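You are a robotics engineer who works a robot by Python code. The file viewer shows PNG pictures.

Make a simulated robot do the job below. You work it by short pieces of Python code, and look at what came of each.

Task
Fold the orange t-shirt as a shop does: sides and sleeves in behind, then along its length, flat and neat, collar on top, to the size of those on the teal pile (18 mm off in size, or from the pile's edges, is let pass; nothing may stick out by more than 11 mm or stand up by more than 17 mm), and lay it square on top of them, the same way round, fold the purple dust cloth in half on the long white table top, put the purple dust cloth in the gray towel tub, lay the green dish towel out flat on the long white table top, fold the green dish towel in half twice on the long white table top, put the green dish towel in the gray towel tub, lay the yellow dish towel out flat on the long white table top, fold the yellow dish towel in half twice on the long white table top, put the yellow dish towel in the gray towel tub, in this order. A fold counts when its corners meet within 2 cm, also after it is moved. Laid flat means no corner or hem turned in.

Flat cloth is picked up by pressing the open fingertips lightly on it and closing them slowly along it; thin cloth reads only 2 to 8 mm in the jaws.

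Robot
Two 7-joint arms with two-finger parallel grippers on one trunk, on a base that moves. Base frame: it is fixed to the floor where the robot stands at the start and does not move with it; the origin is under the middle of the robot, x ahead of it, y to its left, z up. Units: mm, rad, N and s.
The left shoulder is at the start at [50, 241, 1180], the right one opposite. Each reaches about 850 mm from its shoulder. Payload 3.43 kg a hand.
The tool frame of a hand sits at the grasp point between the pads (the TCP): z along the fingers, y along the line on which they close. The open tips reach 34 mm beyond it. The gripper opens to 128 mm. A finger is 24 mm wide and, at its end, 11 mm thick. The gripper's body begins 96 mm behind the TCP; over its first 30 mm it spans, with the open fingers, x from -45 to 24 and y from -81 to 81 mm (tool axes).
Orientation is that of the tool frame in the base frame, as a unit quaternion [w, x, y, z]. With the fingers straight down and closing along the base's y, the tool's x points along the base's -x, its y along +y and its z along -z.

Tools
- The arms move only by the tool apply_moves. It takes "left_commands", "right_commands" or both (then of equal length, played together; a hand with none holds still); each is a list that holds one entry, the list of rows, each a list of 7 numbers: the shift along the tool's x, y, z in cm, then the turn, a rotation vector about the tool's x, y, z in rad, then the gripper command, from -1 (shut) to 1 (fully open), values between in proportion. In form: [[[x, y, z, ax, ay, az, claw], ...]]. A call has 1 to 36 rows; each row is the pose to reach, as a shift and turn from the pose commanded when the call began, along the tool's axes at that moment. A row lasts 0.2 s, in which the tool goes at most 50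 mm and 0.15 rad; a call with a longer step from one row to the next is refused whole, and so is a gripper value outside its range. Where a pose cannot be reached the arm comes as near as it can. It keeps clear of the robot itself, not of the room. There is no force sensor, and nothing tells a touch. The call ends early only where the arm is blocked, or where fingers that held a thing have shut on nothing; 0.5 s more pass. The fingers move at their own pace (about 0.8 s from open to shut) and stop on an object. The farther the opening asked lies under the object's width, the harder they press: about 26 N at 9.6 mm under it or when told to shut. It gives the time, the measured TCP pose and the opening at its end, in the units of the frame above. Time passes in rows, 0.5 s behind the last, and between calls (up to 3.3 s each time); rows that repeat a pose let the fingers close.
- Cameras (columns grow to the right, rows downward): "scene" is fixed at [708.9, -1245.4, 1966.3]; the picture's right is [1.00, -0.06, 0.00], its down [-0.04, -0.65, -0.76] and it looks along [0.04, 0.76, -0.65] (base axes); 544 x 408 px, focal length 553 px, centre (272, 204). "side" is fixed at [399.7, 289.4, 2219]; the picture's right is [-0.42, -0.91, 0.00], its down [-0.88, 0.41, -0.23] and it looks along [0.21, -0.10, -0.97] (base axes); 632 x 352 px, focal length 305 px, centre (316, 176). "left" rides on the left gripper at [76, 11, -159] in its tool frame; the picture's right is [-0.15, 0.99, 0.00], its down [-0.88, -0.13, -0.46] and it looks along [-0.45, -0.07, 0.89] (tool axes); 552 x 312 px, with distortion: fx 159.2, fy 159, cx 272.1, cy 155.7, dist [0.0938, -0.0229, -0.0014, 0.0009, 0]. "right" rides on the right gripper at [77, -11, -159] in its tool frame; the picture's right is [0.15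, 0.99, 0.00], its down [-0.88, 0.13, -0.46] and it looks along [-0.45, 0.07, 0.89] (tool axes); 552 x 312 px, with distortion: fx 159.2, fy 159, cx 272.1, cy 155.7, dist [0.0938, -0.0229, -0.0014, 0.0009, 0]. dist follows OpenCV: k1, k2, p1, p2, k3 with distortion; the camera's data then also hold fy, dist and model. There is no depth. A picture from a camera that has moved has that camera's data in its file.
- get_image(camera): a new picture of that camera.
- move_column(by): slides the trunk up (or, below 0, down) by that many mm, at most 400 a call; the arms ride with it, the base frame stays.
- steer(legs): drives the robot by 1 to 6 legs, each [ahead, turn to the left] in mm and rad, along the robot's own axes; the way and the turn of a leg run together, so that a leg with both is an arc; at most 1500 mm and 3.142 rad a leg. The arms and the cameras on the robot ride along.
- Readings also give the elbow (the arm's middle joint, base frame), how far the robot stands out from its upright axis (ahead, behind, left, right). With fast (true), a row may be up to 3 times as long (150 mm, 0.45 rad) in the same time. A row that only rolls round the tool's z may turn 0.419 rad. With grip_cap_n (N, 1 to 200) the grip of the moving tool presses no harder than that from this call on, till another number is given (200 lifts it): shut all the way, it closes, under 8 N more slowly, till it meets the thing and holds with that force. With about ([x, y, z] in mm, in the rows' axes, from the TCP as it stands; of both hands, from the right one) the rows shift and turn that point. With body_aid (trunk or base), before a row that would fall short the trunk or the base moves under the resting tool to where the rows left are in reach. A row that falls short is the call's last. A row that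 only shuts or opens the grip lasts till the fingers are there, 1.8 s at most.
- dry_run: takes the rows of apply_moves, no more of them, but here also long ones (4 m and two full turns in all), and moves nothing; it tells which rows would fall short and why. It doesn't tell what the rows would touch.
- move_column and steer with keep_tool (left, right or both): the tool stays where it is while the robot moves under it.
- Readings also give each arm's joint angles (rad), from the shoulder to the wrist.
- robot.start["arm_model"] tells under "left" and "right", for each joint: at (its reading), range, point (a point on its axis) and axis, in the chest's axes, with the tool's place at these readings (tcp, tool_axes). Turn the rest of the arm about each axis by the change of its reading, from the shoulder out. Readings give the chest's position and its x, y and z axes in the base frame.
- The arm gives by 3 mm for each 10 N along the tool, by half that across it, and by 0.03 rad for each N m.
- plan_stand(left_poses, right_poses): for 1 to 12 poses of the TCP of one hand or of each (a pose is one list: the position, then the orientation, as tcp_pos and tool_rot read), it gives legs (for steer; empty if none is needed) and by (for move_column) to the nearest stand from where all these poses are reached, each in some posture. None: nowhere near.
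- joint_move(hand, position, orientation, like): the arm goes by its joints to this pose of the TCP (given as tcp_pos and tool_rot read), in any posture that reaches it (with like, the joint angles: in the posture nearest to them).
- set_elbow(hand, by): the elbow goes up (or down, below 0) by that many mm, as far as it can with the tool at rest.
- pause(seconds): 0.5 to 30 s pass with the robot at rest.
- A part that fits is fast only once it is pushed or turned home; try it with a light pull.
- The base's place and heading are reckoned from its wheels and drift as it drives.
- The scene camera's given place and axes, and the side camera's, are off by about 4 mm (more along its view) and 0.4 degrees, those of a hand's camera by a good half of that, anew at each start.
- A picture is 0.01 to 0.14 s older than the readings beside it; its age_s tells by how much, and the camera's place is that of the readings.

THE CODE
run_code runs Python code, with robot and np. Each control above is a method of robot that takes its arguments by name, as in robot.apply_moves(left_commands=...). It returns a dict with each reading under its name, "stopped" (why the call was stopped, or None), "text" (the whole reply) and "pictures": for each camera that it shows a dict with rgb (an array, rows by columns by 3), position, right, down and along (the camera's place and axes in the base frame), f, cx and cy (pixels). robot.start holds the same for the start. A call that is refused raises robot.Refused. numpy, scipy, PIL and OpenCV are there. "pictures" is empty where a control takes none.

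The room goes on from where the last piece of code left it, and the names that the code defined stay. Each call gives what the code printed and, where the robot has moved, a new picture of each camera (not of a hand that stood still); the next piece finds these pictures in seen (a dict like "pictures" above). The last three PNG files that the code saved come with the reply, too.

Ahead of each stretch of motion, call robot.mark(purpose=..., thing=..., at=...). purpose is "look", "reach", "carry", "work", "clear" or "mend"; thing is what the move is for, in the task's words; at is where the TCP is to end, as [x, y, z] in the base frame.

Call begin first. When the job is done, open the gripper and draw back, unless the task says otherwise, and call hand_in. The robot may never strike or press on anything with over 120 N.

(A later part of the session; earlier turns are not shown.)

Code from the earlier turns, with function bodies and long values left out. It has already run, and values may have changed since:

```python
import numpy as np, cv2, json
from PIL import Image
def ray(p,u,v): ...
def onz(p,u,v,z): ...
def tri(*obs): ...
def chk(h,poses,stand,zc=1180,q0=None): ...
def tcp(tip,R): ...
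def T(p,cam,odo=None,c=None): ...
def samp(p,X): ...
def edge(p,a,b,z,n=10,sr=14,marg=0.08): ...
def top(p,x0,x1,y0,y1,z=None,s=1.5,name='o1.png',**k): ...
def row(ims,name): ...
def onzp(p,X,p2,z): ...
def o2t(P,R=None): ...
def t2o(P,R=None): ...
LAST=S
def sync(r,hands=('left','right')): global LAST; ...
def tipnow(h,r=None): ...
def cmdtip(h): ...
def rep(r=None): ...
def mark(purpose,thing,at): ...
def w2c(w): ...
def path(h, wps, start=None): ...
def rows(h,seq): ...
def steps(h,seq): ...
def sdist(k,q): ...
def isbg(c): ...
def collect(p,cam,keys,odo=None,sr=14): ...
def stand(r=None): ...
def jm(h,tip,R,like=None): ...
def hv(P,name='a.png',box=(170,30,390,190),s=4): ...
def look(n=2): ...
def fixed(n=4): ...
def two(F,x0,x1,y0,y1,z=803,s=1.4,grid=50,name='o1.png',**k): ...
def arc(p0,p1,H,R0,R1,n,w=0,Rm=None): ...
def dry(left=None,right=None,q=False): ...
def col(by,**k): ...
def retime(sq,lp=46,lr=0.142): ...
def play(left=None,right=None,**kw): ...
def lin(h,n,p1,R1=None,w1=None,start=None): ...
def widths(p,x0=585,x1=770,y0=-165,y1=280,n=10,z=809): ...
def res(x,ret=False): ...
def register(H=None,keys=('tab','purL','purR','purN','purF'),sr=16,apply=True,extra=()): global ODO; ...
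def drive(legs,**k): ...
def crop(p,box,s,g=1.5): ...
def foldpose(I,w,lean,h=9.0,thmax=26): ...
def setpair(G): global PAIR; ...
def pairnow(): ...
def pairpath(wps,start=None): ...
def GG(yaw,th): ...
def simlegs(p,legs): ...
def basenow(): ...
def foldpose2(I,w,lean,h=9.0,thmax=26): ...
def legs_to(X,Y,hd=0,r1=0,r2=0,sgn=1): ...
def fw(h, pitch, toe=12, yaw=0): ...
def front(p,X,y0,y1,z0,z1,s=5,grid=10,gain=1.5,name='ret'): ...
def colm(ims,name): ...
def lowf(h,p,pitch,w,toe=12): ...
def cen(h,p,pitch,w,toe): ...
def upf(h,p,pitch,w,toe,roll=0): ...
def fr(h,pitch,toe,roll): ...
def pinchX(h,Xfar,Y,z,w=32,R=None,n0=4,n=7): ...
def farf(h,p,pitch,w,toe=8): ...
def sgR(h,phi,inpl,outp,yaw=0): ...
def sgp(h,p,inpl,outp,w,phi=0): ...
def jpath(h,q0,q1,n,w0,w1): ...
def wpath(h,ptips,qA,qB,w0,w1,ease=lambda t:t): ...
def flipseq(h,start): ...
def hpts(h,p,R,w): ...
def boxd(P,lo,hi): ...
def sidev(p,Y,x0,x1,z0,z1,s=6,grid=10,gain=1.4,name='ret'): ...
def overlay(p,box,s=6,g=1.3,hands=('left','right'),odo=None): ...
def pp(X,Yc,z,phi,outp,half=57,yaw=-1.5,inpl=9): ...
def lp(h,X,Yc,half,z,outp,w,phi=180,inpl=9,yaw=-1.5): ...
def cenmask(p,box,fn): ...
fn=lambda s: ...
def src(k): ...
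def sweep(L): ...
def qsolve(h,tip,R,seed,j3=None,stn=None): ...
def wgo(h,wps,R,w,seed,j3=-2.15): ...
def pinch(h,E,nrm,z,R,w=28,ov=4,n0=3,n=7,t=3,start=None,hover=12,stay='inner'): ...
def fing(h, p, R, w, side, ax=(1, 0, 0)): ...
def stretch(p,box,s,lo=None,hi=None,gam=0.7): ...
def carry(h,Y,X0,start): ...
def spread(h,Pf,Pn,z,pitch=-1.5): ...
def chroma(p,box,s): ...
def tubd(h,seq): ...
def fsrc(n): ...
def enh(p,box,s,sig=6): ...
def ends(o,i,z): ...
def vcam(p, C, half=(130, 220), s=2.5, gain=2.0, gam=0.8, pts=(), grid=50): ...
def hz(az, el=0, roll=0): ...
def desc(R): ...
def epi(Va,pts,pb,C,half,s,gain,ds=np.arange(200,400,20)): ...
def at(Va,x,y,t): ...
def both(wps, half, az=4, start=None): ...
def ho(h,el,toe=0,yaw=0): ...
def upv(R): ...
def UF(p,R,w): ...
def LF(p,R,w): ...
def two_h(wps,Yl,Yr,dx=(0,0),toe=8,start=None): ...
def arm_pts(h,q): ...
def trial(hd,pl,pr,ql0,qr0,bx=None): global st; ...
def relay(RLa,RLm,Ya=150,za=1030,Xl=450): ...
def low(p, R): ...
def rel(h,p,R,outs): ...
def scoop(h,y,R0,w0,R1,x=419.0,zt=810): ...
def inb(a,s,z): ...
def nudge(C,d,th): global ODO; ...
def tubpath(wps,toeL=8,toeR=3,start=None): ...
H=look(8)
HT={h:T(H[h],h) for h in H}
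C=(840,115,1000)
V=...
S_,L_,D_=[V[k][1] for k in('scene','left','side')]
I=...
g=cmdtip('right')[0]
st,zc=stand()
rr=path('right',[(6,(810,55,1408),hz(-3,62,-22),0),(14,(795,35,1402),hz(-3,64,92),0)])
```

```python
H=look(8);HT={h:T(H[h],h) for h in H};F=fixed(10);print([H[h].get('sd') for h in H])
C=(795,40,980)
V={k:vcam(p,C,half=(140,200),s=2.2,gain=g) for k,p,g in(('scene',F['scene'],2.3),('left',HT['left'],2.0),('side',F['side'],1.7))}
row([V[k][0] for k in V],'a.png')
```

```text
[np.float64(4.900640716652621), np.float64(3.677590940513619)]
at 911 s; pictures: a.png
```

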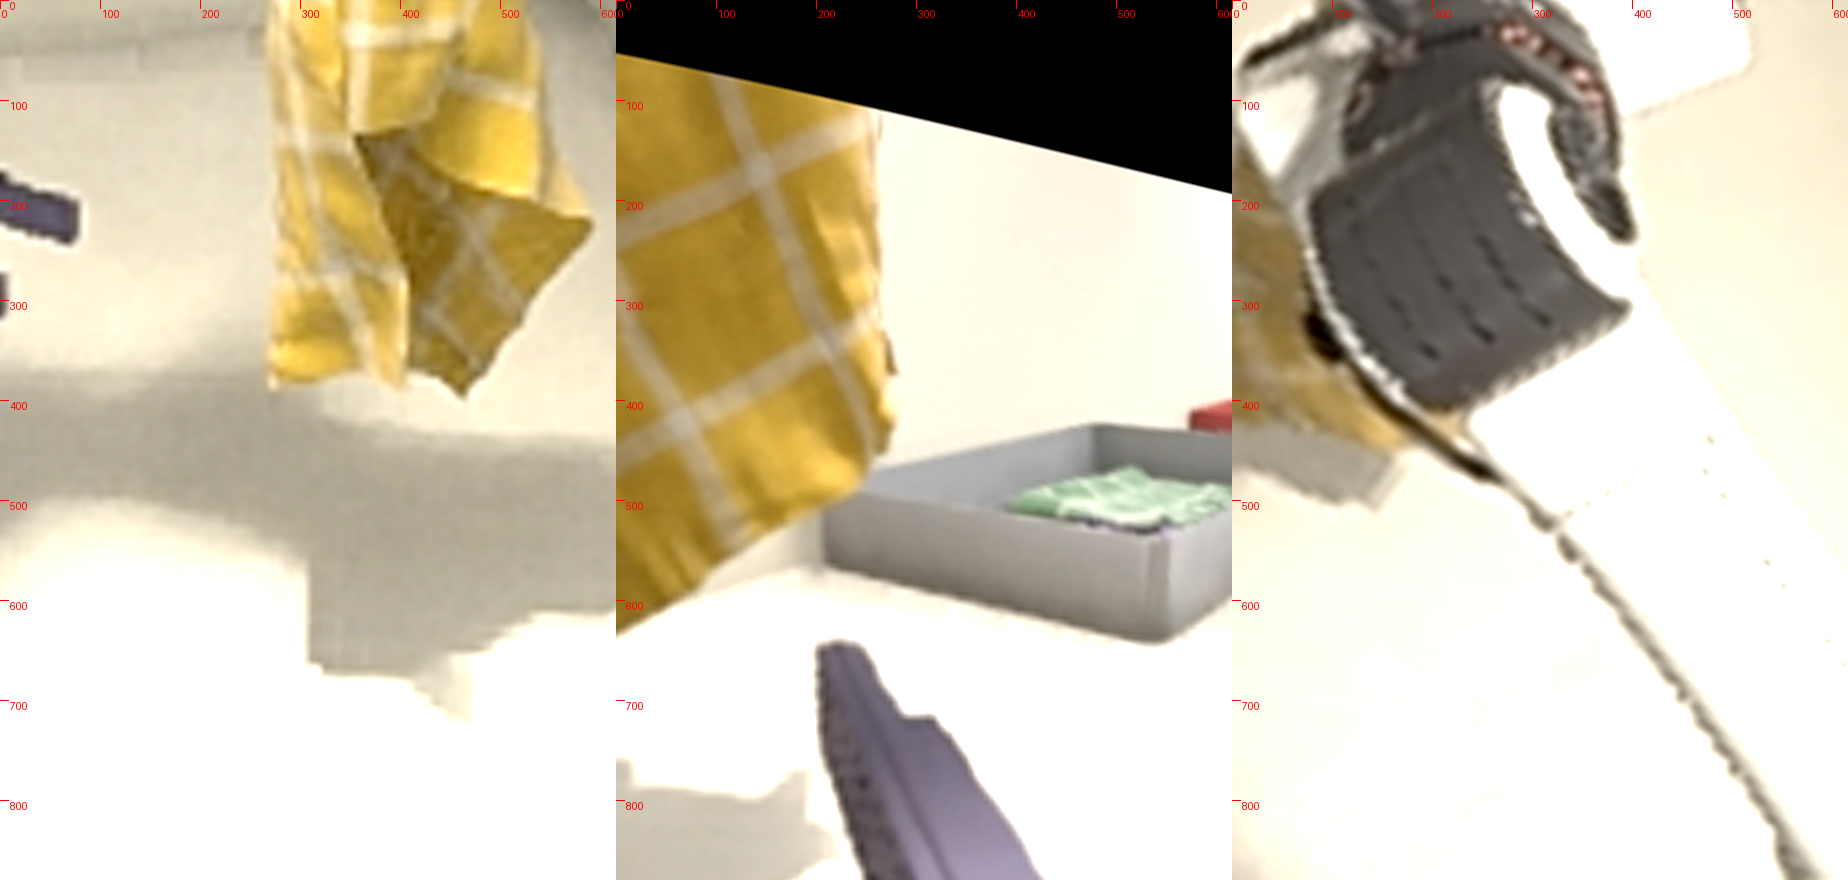

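```python
rr=path('right',[(6,(795,45,1402),hz(0,61,-22),0),(14,(785,30,1398),hz(-2,63,92),0)])
assert dry(None,rr)
mark('work','yellow dish towel',tcp(*rr[-1][:2]))
play(None,rr)
H=look(2)
```

```text
right steps (np.float64(19.0), 0.199) every row is in reach
t 915.8 stopped None | base [214. 168.] -0.4 chest z 1212.1
  left tip [704.7 254.8 955.1] err [-0.3 -0.2  0.1] w 66.6 q [-0.04  0.83 -0.62  2.12 -0.97 -0.14 -1.55] elb [278. 630. 994.]
  right tip [ 785.    29.6 1398.1] err [-0.  -0.4  0.1] w 1.9 q [ 2.47  0.12 -1.8   0.64 -1.19  1.82  2.15] elb [ 465.  -92. 1451.]
at 918 s; pictures: scene, right, side
```

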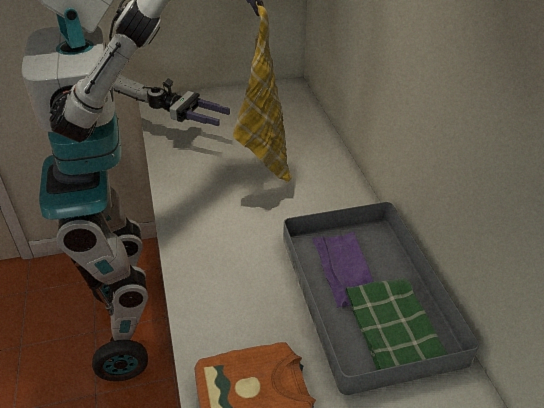

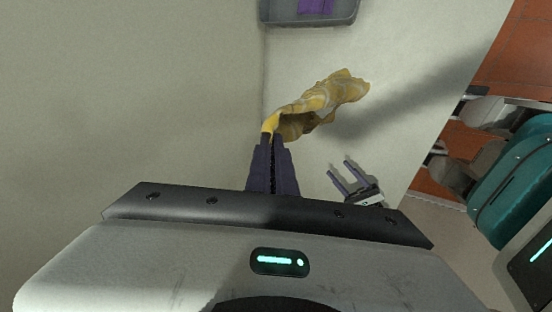

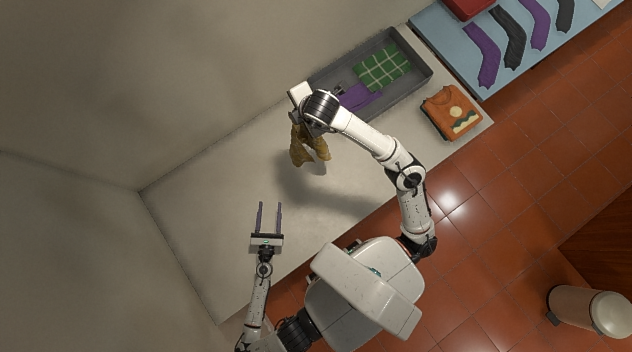

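```python
H=look(8);HT={h:T(H[h],h) for h in H};F=fixed(10);print([H[h].get('sd') for h in H])
C=(795,40,980)
V={k:vcam(p,C,half=(140,200),s=2.2,gain=g) for k,p,g in(('scene',F['scene'],2.3),('left',HT['left'],2.0),('side',F['side'],1.7))}
row([V[k][0] for k in V],'a.png');stretch(H['right'],(250,55,390,165),8,3,110).save('b.png')
```

```text
[np.float64(5.727866667440052), np.float64(5.781845612480032)]
at 921 s; pictures: a.png, b.png
```

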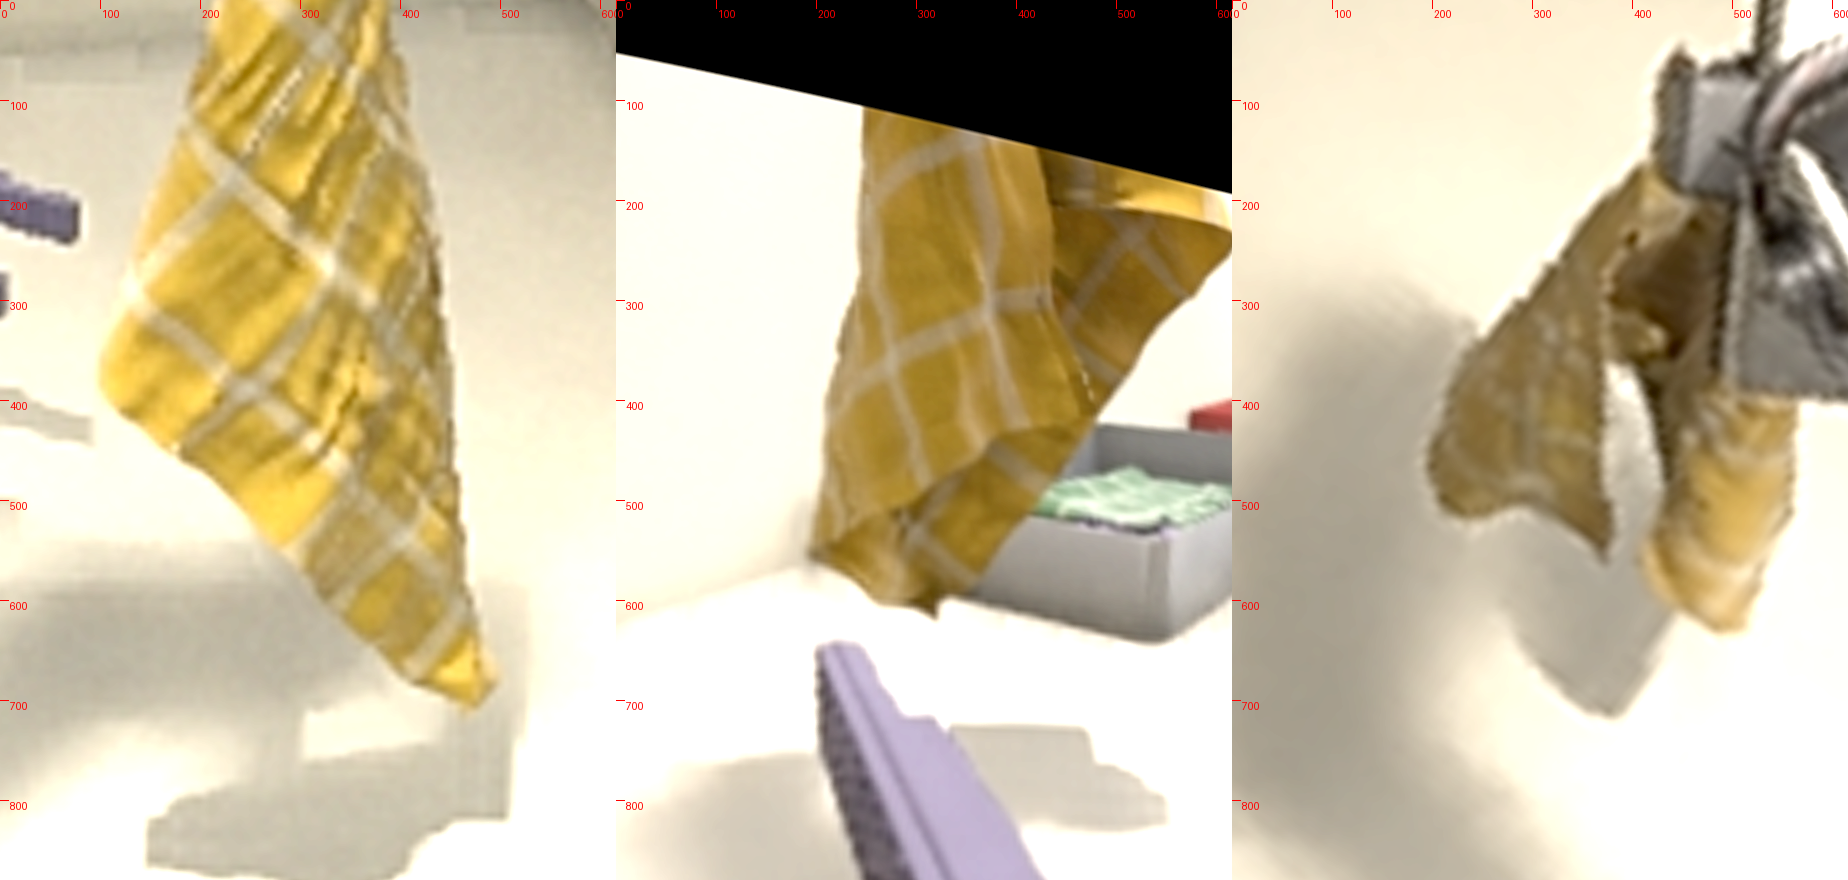

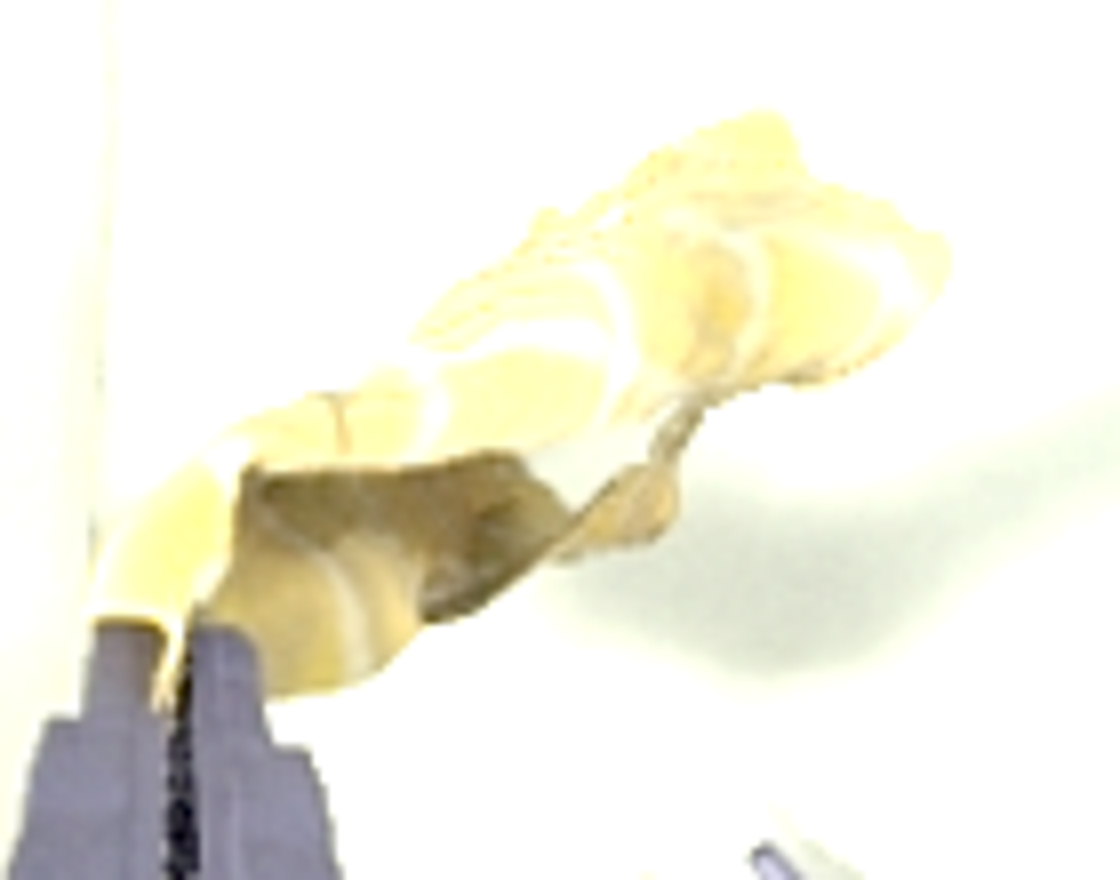

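```python
for n in ['look','vcam','tri','epi','hz','path','wgo','play','chk','stand','fixed','dry','cmdtip','T','tcp','mark','rep']:
    try: print(fsrc(n))
    except Exception as e: print(n,e)
```

```text
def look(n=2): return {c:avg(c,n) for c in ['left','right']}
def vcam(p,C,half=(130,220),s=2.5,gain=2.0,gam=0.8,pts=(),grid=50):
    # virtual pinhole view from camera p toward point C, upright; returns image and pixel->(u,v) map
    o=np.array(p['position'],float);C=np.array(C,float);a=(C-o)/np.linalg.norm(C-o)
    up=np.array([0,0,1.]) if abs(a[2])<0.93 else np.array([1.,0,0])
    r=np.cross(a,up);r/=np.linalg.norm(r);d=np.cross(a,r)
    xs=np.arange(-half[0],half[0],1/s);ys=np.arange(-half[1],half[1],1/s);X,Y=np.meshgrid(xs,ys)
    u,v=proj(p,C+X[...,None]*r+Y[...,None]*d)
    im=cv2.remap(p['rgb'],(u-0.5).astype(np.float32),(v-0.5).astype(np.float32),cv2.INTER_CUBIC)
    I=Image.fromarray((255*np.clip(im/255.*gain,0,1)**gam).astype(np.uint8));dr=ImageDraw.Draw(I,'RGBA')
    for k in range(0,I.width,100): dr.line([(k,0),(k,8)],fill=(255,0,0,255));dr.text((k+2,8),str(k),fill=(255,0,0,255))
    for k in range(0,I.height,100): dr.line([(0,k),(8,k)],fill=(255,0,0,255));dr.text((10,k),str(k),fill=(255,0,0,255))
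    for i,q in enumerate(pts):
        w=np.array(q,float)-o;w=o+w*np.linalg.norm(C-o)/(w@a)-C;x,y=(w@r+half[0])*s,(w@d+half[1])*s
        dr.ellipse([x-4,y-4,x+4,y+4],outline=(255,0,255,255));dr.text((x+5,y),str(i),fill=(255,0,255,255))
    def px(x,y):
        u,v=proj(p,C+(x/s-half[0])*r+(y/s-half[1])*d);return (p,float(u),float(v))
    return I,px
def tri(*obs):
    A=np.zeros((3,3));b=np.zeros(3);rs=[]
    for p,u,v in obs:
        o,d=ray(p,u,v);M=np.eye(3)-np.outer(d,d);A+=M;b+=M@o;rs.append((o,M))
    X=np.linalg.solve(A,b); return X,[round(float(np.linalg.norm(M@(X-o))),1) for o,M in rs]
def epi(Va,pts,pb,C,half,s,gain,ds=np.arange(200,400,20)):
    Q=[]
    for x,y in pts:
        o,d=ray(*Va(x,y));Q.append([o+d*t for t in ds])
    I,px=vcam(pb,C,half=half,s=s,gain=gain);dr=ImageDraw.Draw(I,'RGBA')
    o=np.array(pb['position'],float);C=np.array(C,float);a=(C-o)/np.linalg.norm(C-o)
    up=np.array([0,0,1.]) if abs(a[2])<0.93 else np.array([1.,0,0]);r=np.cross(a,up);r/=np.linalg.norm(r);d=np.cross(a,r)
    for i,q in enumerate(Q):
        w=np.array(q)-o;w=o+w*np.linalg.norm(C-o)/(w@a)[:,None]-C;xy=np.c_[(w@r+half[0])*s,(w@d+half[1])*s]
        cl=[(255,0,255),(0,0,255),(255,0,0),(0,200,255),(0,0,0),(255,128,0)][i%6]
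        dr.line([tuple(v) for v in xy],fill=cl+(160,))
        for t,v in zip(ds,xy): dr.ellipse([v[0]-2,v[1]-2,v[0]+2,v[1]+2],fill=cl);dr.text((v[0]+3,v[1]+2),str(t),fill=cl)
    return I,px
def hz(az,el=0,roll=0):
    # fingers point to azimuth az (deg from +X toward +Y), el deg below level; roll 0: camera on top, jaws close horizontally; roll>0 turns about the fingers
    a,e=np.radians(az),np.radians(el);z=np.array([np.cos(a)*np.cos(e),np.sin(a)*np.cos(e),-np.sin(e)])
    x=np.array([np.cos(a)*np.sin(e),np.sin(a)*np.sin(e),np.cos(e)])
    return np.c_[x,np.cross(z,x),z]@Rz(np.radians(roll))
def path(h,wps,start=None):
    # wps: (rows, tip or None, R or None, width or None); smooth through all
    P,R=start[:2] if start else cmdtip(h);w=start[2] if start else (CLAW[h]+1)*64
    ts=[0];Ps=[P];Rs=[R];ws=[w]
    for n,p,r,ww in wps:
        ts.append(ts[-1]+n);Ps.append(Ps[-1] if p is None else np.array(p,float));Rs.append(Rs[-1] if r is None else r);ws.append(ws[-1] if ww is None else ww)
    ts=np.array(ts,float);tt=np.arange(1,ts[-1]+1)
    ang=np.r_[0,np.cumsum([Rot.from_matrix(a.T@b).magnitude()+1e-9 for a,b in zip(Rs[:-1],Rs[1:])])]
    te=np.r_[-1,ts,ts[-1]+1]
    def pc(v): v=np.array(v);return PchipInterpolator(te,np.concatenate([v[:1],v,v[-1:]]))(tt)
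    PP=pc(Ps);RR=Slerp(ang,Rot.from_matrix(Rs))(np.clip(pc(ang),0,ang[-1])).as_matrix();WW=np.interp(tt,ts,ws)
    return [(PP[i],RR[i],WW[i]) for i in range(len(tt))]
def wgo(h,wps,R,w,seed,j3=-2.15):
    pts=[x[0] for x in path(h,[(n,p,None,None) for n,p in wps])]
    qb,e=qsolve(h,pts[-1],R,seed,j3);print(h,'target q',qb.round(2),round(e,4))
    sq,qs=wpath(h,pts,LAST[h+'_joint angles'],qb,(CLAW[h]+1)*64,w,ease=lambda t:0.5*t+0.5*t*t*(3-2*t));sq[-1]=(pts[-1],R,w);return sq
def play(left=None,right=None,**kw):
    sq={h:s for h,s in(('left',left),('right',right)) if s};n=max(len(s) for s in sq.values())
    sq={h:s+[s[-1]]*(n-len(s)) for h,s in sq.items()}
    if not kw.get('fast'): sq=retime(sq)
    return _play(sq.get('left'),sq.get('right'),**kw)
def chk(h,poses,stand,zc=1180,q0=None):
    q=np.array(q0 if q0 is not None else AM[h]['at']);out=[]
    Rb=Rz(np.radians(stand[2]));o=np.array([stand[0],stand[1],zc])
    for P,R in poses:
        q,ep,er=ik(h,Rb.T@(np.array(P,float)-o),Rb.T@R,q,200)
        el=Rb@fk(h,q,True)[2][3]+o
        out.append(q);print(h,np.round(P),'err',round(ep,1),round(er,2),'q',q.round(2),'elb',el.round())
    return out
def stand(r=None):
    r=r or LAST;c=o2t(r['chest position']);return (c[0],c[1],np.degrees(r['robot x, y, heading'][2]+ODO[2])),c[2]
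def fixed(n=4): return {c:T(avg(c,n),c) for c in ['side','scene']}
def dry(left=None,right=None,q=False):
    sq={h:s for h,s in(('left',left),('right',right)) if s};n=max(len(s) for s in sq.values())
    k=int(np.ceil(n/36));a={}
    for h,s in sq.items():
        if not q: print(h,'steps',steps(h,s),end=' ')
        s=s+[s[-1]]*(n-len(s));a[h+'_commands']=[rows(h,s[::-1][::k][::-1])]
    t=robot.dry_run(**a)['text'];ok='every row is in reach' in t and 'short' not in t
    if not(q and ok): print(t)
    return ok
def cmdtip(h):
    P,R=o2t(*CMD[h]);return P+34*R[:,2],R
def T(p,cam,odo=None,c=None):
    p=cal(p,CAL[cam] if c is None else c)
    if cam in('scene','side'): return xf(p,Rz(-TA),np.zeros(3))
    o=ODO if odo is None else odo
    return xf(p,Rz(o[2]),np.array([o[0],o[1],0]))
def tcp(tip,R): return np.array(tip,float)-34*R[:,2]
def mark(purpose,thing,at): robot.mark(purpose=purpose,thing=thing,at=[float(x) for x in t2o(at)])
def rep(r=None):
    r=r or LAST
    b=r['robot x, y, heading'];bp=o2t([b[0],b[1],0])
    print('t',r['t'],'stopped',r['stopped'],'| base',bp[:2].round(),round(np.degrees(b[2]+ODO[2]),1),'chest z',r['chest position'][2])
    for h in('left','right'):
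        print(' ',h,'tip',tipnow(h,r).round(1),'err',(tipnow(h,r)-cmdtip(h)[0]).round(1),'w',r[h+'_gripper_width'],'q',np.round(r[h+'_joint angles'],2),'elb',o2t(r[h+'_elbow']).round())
at 921 s; pictures: none, as the robot has not moved
```

```python
H=look(3);HT={h:T(H[h],h) for h in H};F=fixed(3)
rep()
C=(795,40,1080);V={}
ims=[]
for k,p in [('left',HT['left']),('side',F['side']),('scene',F['scene'])]:
    I,px=vcam(p,C,half=(170,330),s=1.5,gain=1.3 if k!='left' else 1.6);V[k]=px;ims.append(I)
W=Image.new('RGB',(sum(i.width for i in ims),ims[0].height));x=0
for i in ims: W.paste(i,(x,0));x+=i.width
W.save('a.png')
Image.fromarray(H['left']['rgb']).resize((1104,624),Image.BICUBIC).save('b.png')
Image.fromarray(H['right']['rgb']).resize((1104,624),Image.BICUBIC).save('c.png')
```

```text
t 915.8 stopped None | base [214. 168.] -0.4 chest z 1212.1
  left tip [704.7 254.8 955.1] err [-0.3 -0.2  0.1] w 66.6 q [-0.04  0.83 -0.62  2.12 -0.97 -0.14 -1.55] elb [278. 630. 994.]
  right tip [ 785.    29.6 1398.1] err [-0.  -0.4  0.1] w 1.9 q [ 2.47  0.12 -1.8   0.64 -1.19  1.82  2.15] elb [ 465.  -92. 1451.]
at 921 s; pictures: a.png, b.png, c.png
```

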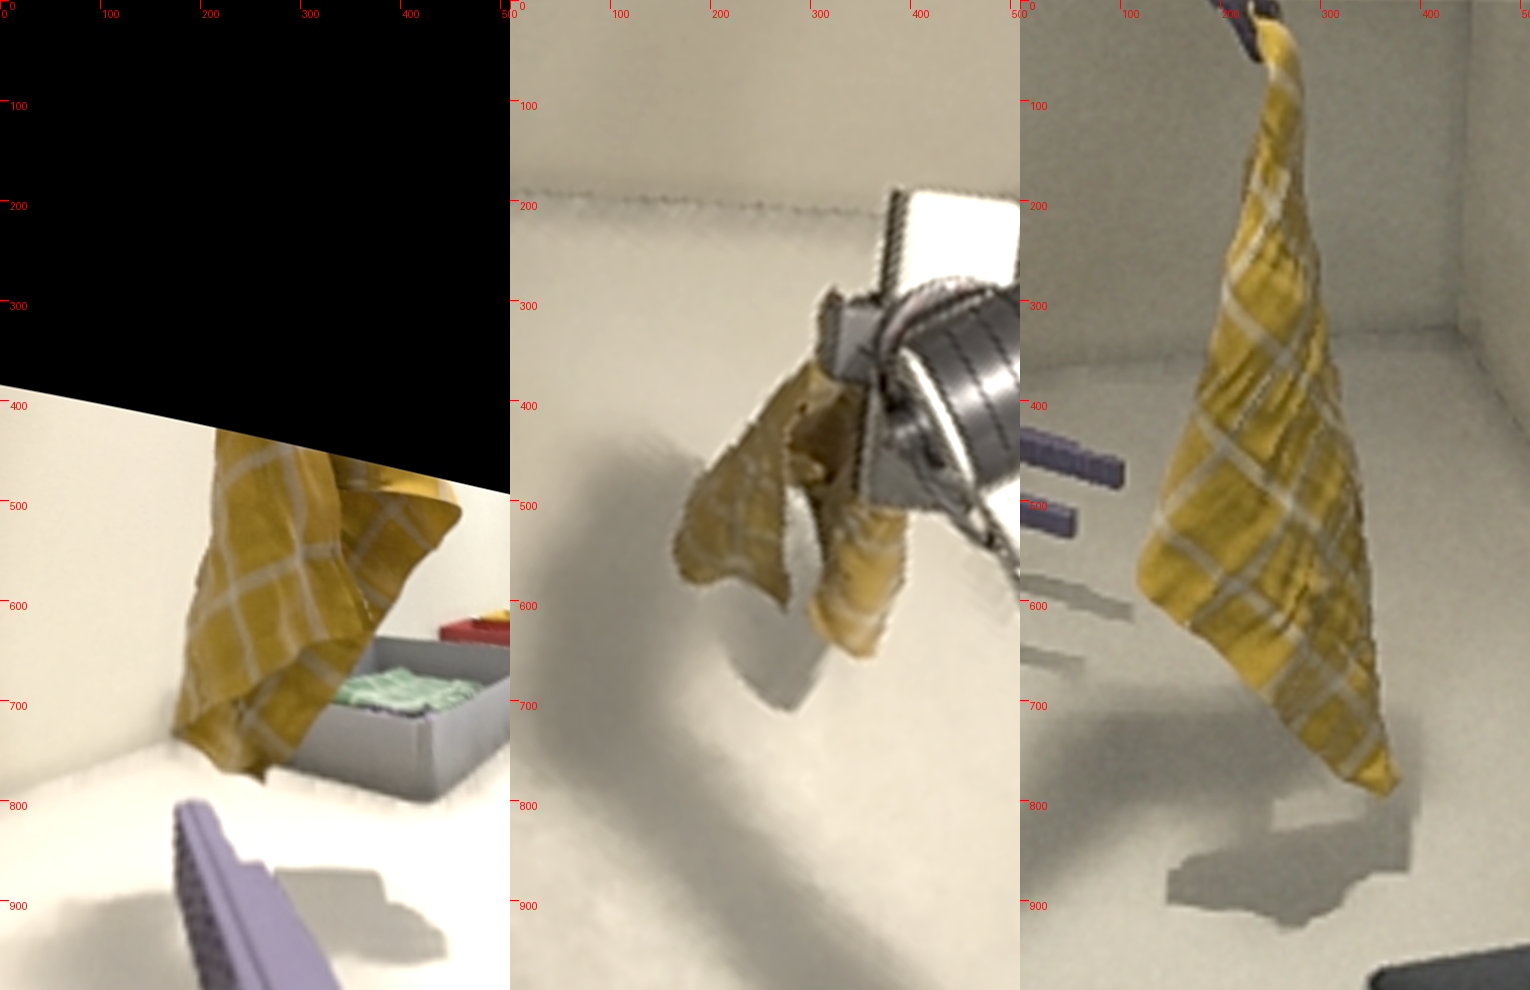

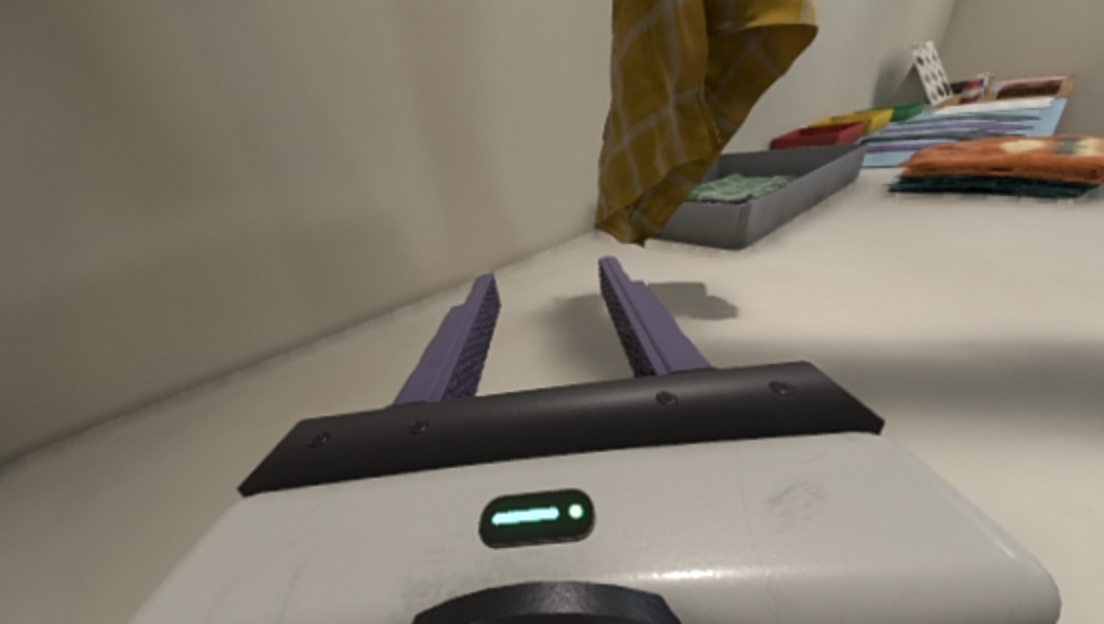

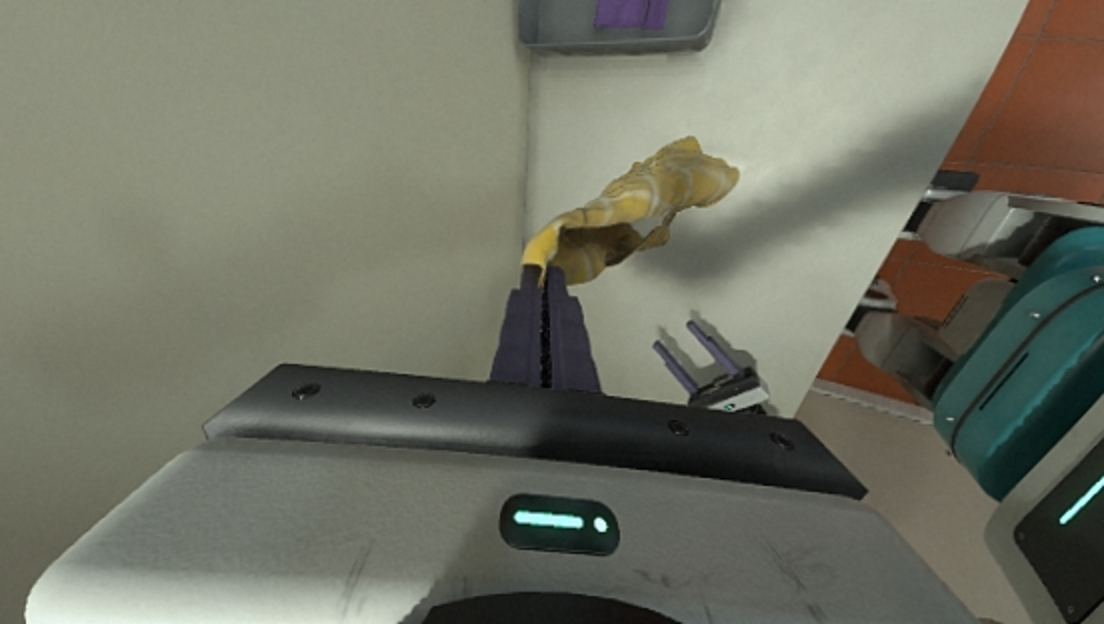

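```python
H=look(6);HT={h:T(H[h],h) for h in H};F=fixed(6)
C=(770,60,960);V={}
ims=[]
for k,p,g in [('left',HT['left'],1.8),('side',F['side'],1.3),('right',HT['right'],1.4)]:
    I,px=vcam(p,C,half=(130,150),s=2.4,gain=g);V[k]=px;ims.append(I)
W=Image.new('RGB',(sum(i.width for i in ims),ims[0].height));x=0
for i in ims: W.paste(i,(x,0));x+=i.width
W.save('a.png');print(ims[0].size)
```

```text
(624, 720)
at 921 s; pictures: a.png
```

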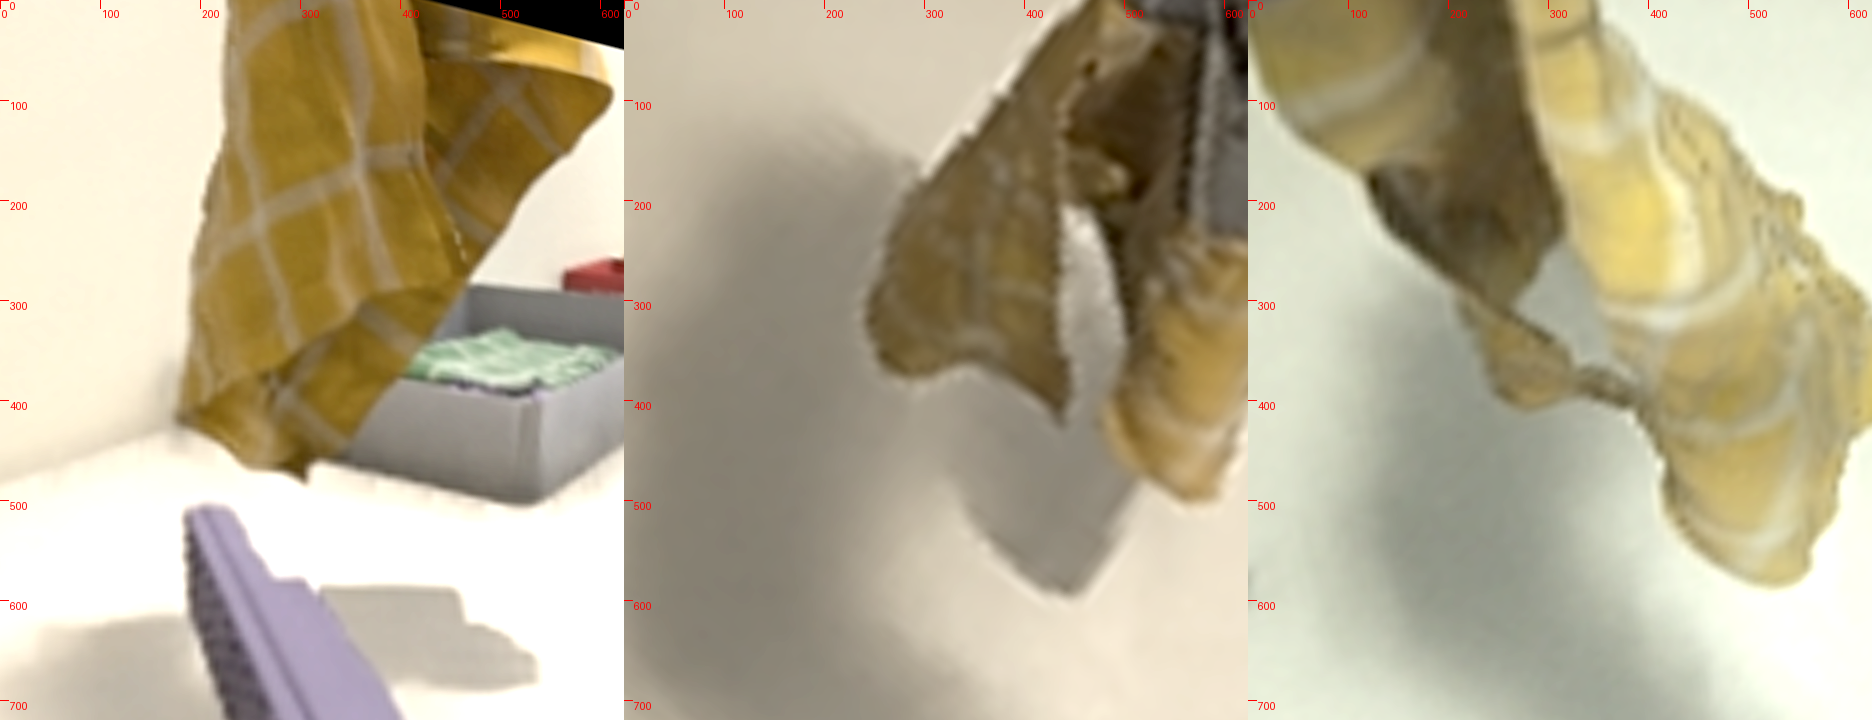

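```python
B,e=tri(V['left'](468,277),V['side'](440,427));print('B',B.round(),e, np.linalg.norm(B-cmdtip('right')[0]))
for nm,a,b_ in [('fold',(180,420),(255,365)),('mid',(370,295),(345,362))]:
    X,e=tri(V['left'](*a),V['side'](*b_));print(nm,X.round(),e)
I,px=epi(V['left'],[(468,277),(420,150),(415,20),(365,298),(270,370),(180,420)],F['side'],C,(130,150),3.2,1.3,ds=np.arange(280,460,20))
I2,px2=epi(V['left'],[(468,277),(420,150),(415,20),(365,298),(270,370),(180,420)],HT['right'],C,(130,150),3.2,1.3,ds=np.arange(280,460,20))
row([I,I2]).save('a.png') if False else None
W=Image.new('RGB',(I.width*2,I.height));W.paste(I,(0,0));W.paste(I2,(I.width,0));W.save('a.png')
```

```text
B [730.  10. 993.] [5.0, 5.0] 408.7756587482774
fold [787.  94. 937.] [19.0, 19.0]
mid [757.  47. 988.] [5.9, 5.9]
at 921 s; pictures: a.png
```

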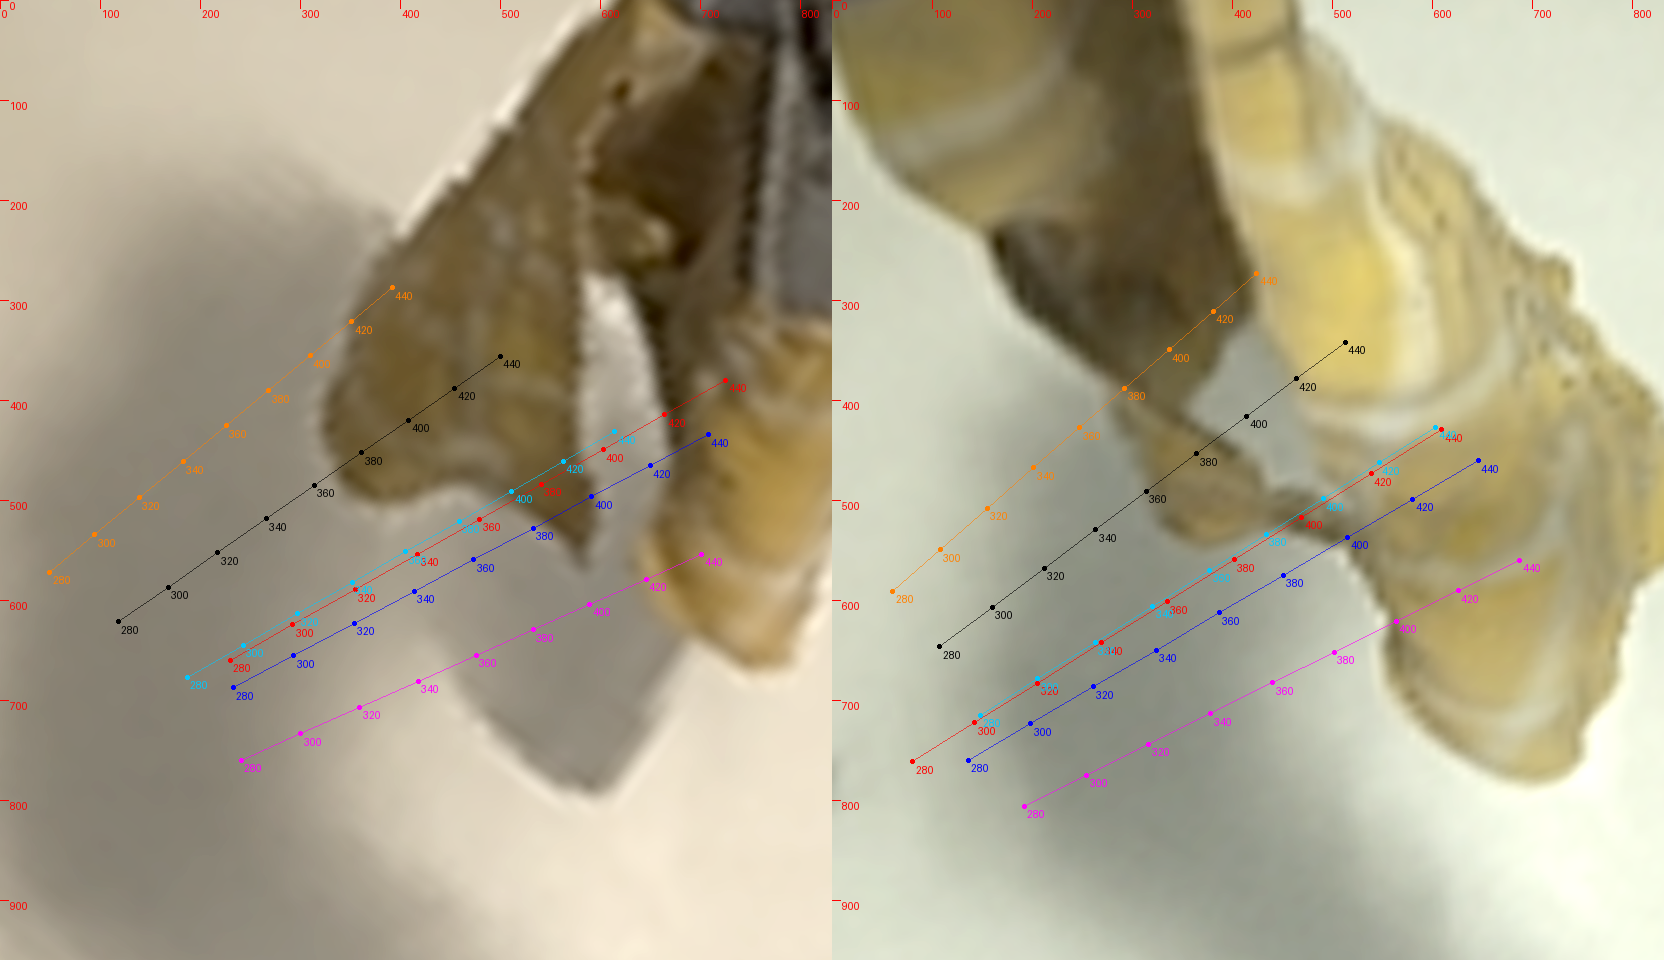

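```python
Pl,Rl=cmdtip('left')
f1=Pl+Rl[:,1]*38;f2=Pl-Rl[:,1]*38
ims=[]
for k,p,g in [('side',F['side'],1.3),('scene',F['scene'],1.3),('right',HT['right'],1.4)]:
    I,px=vcam(p,Pl,half=(100,100),s=3,gain=g,pts=[f1,f2]);ims.append(I)
W=Image.new('RGB',(sum(i.width for i in ims),ims[0].height));x=0
for i in ims: W.paste(i,(x,0));x+=i.width
W.save('a.png')
C2=(790,0,980);V2={};ims=[]
for k,p,g in [('left',HT['left'],1.8),('scene',F['scene'],1.3),('right',HT['right'],1.4)]:
    I,px=vcam(p,C2,half=(150,190),s=2.1,gain=g,pts=[B]);V2[k]=px;ims.append(I)
W=Image.new('RGB',(sum(i.width for i in ims),ims[0].height));x=0
for i in ims: W.paste(i,(x,0));x+=i.width
W.save('b.png');print(ims[0].size)
```

```text
(630, 798)
at 921 s; pictures: a.png, b.png
```

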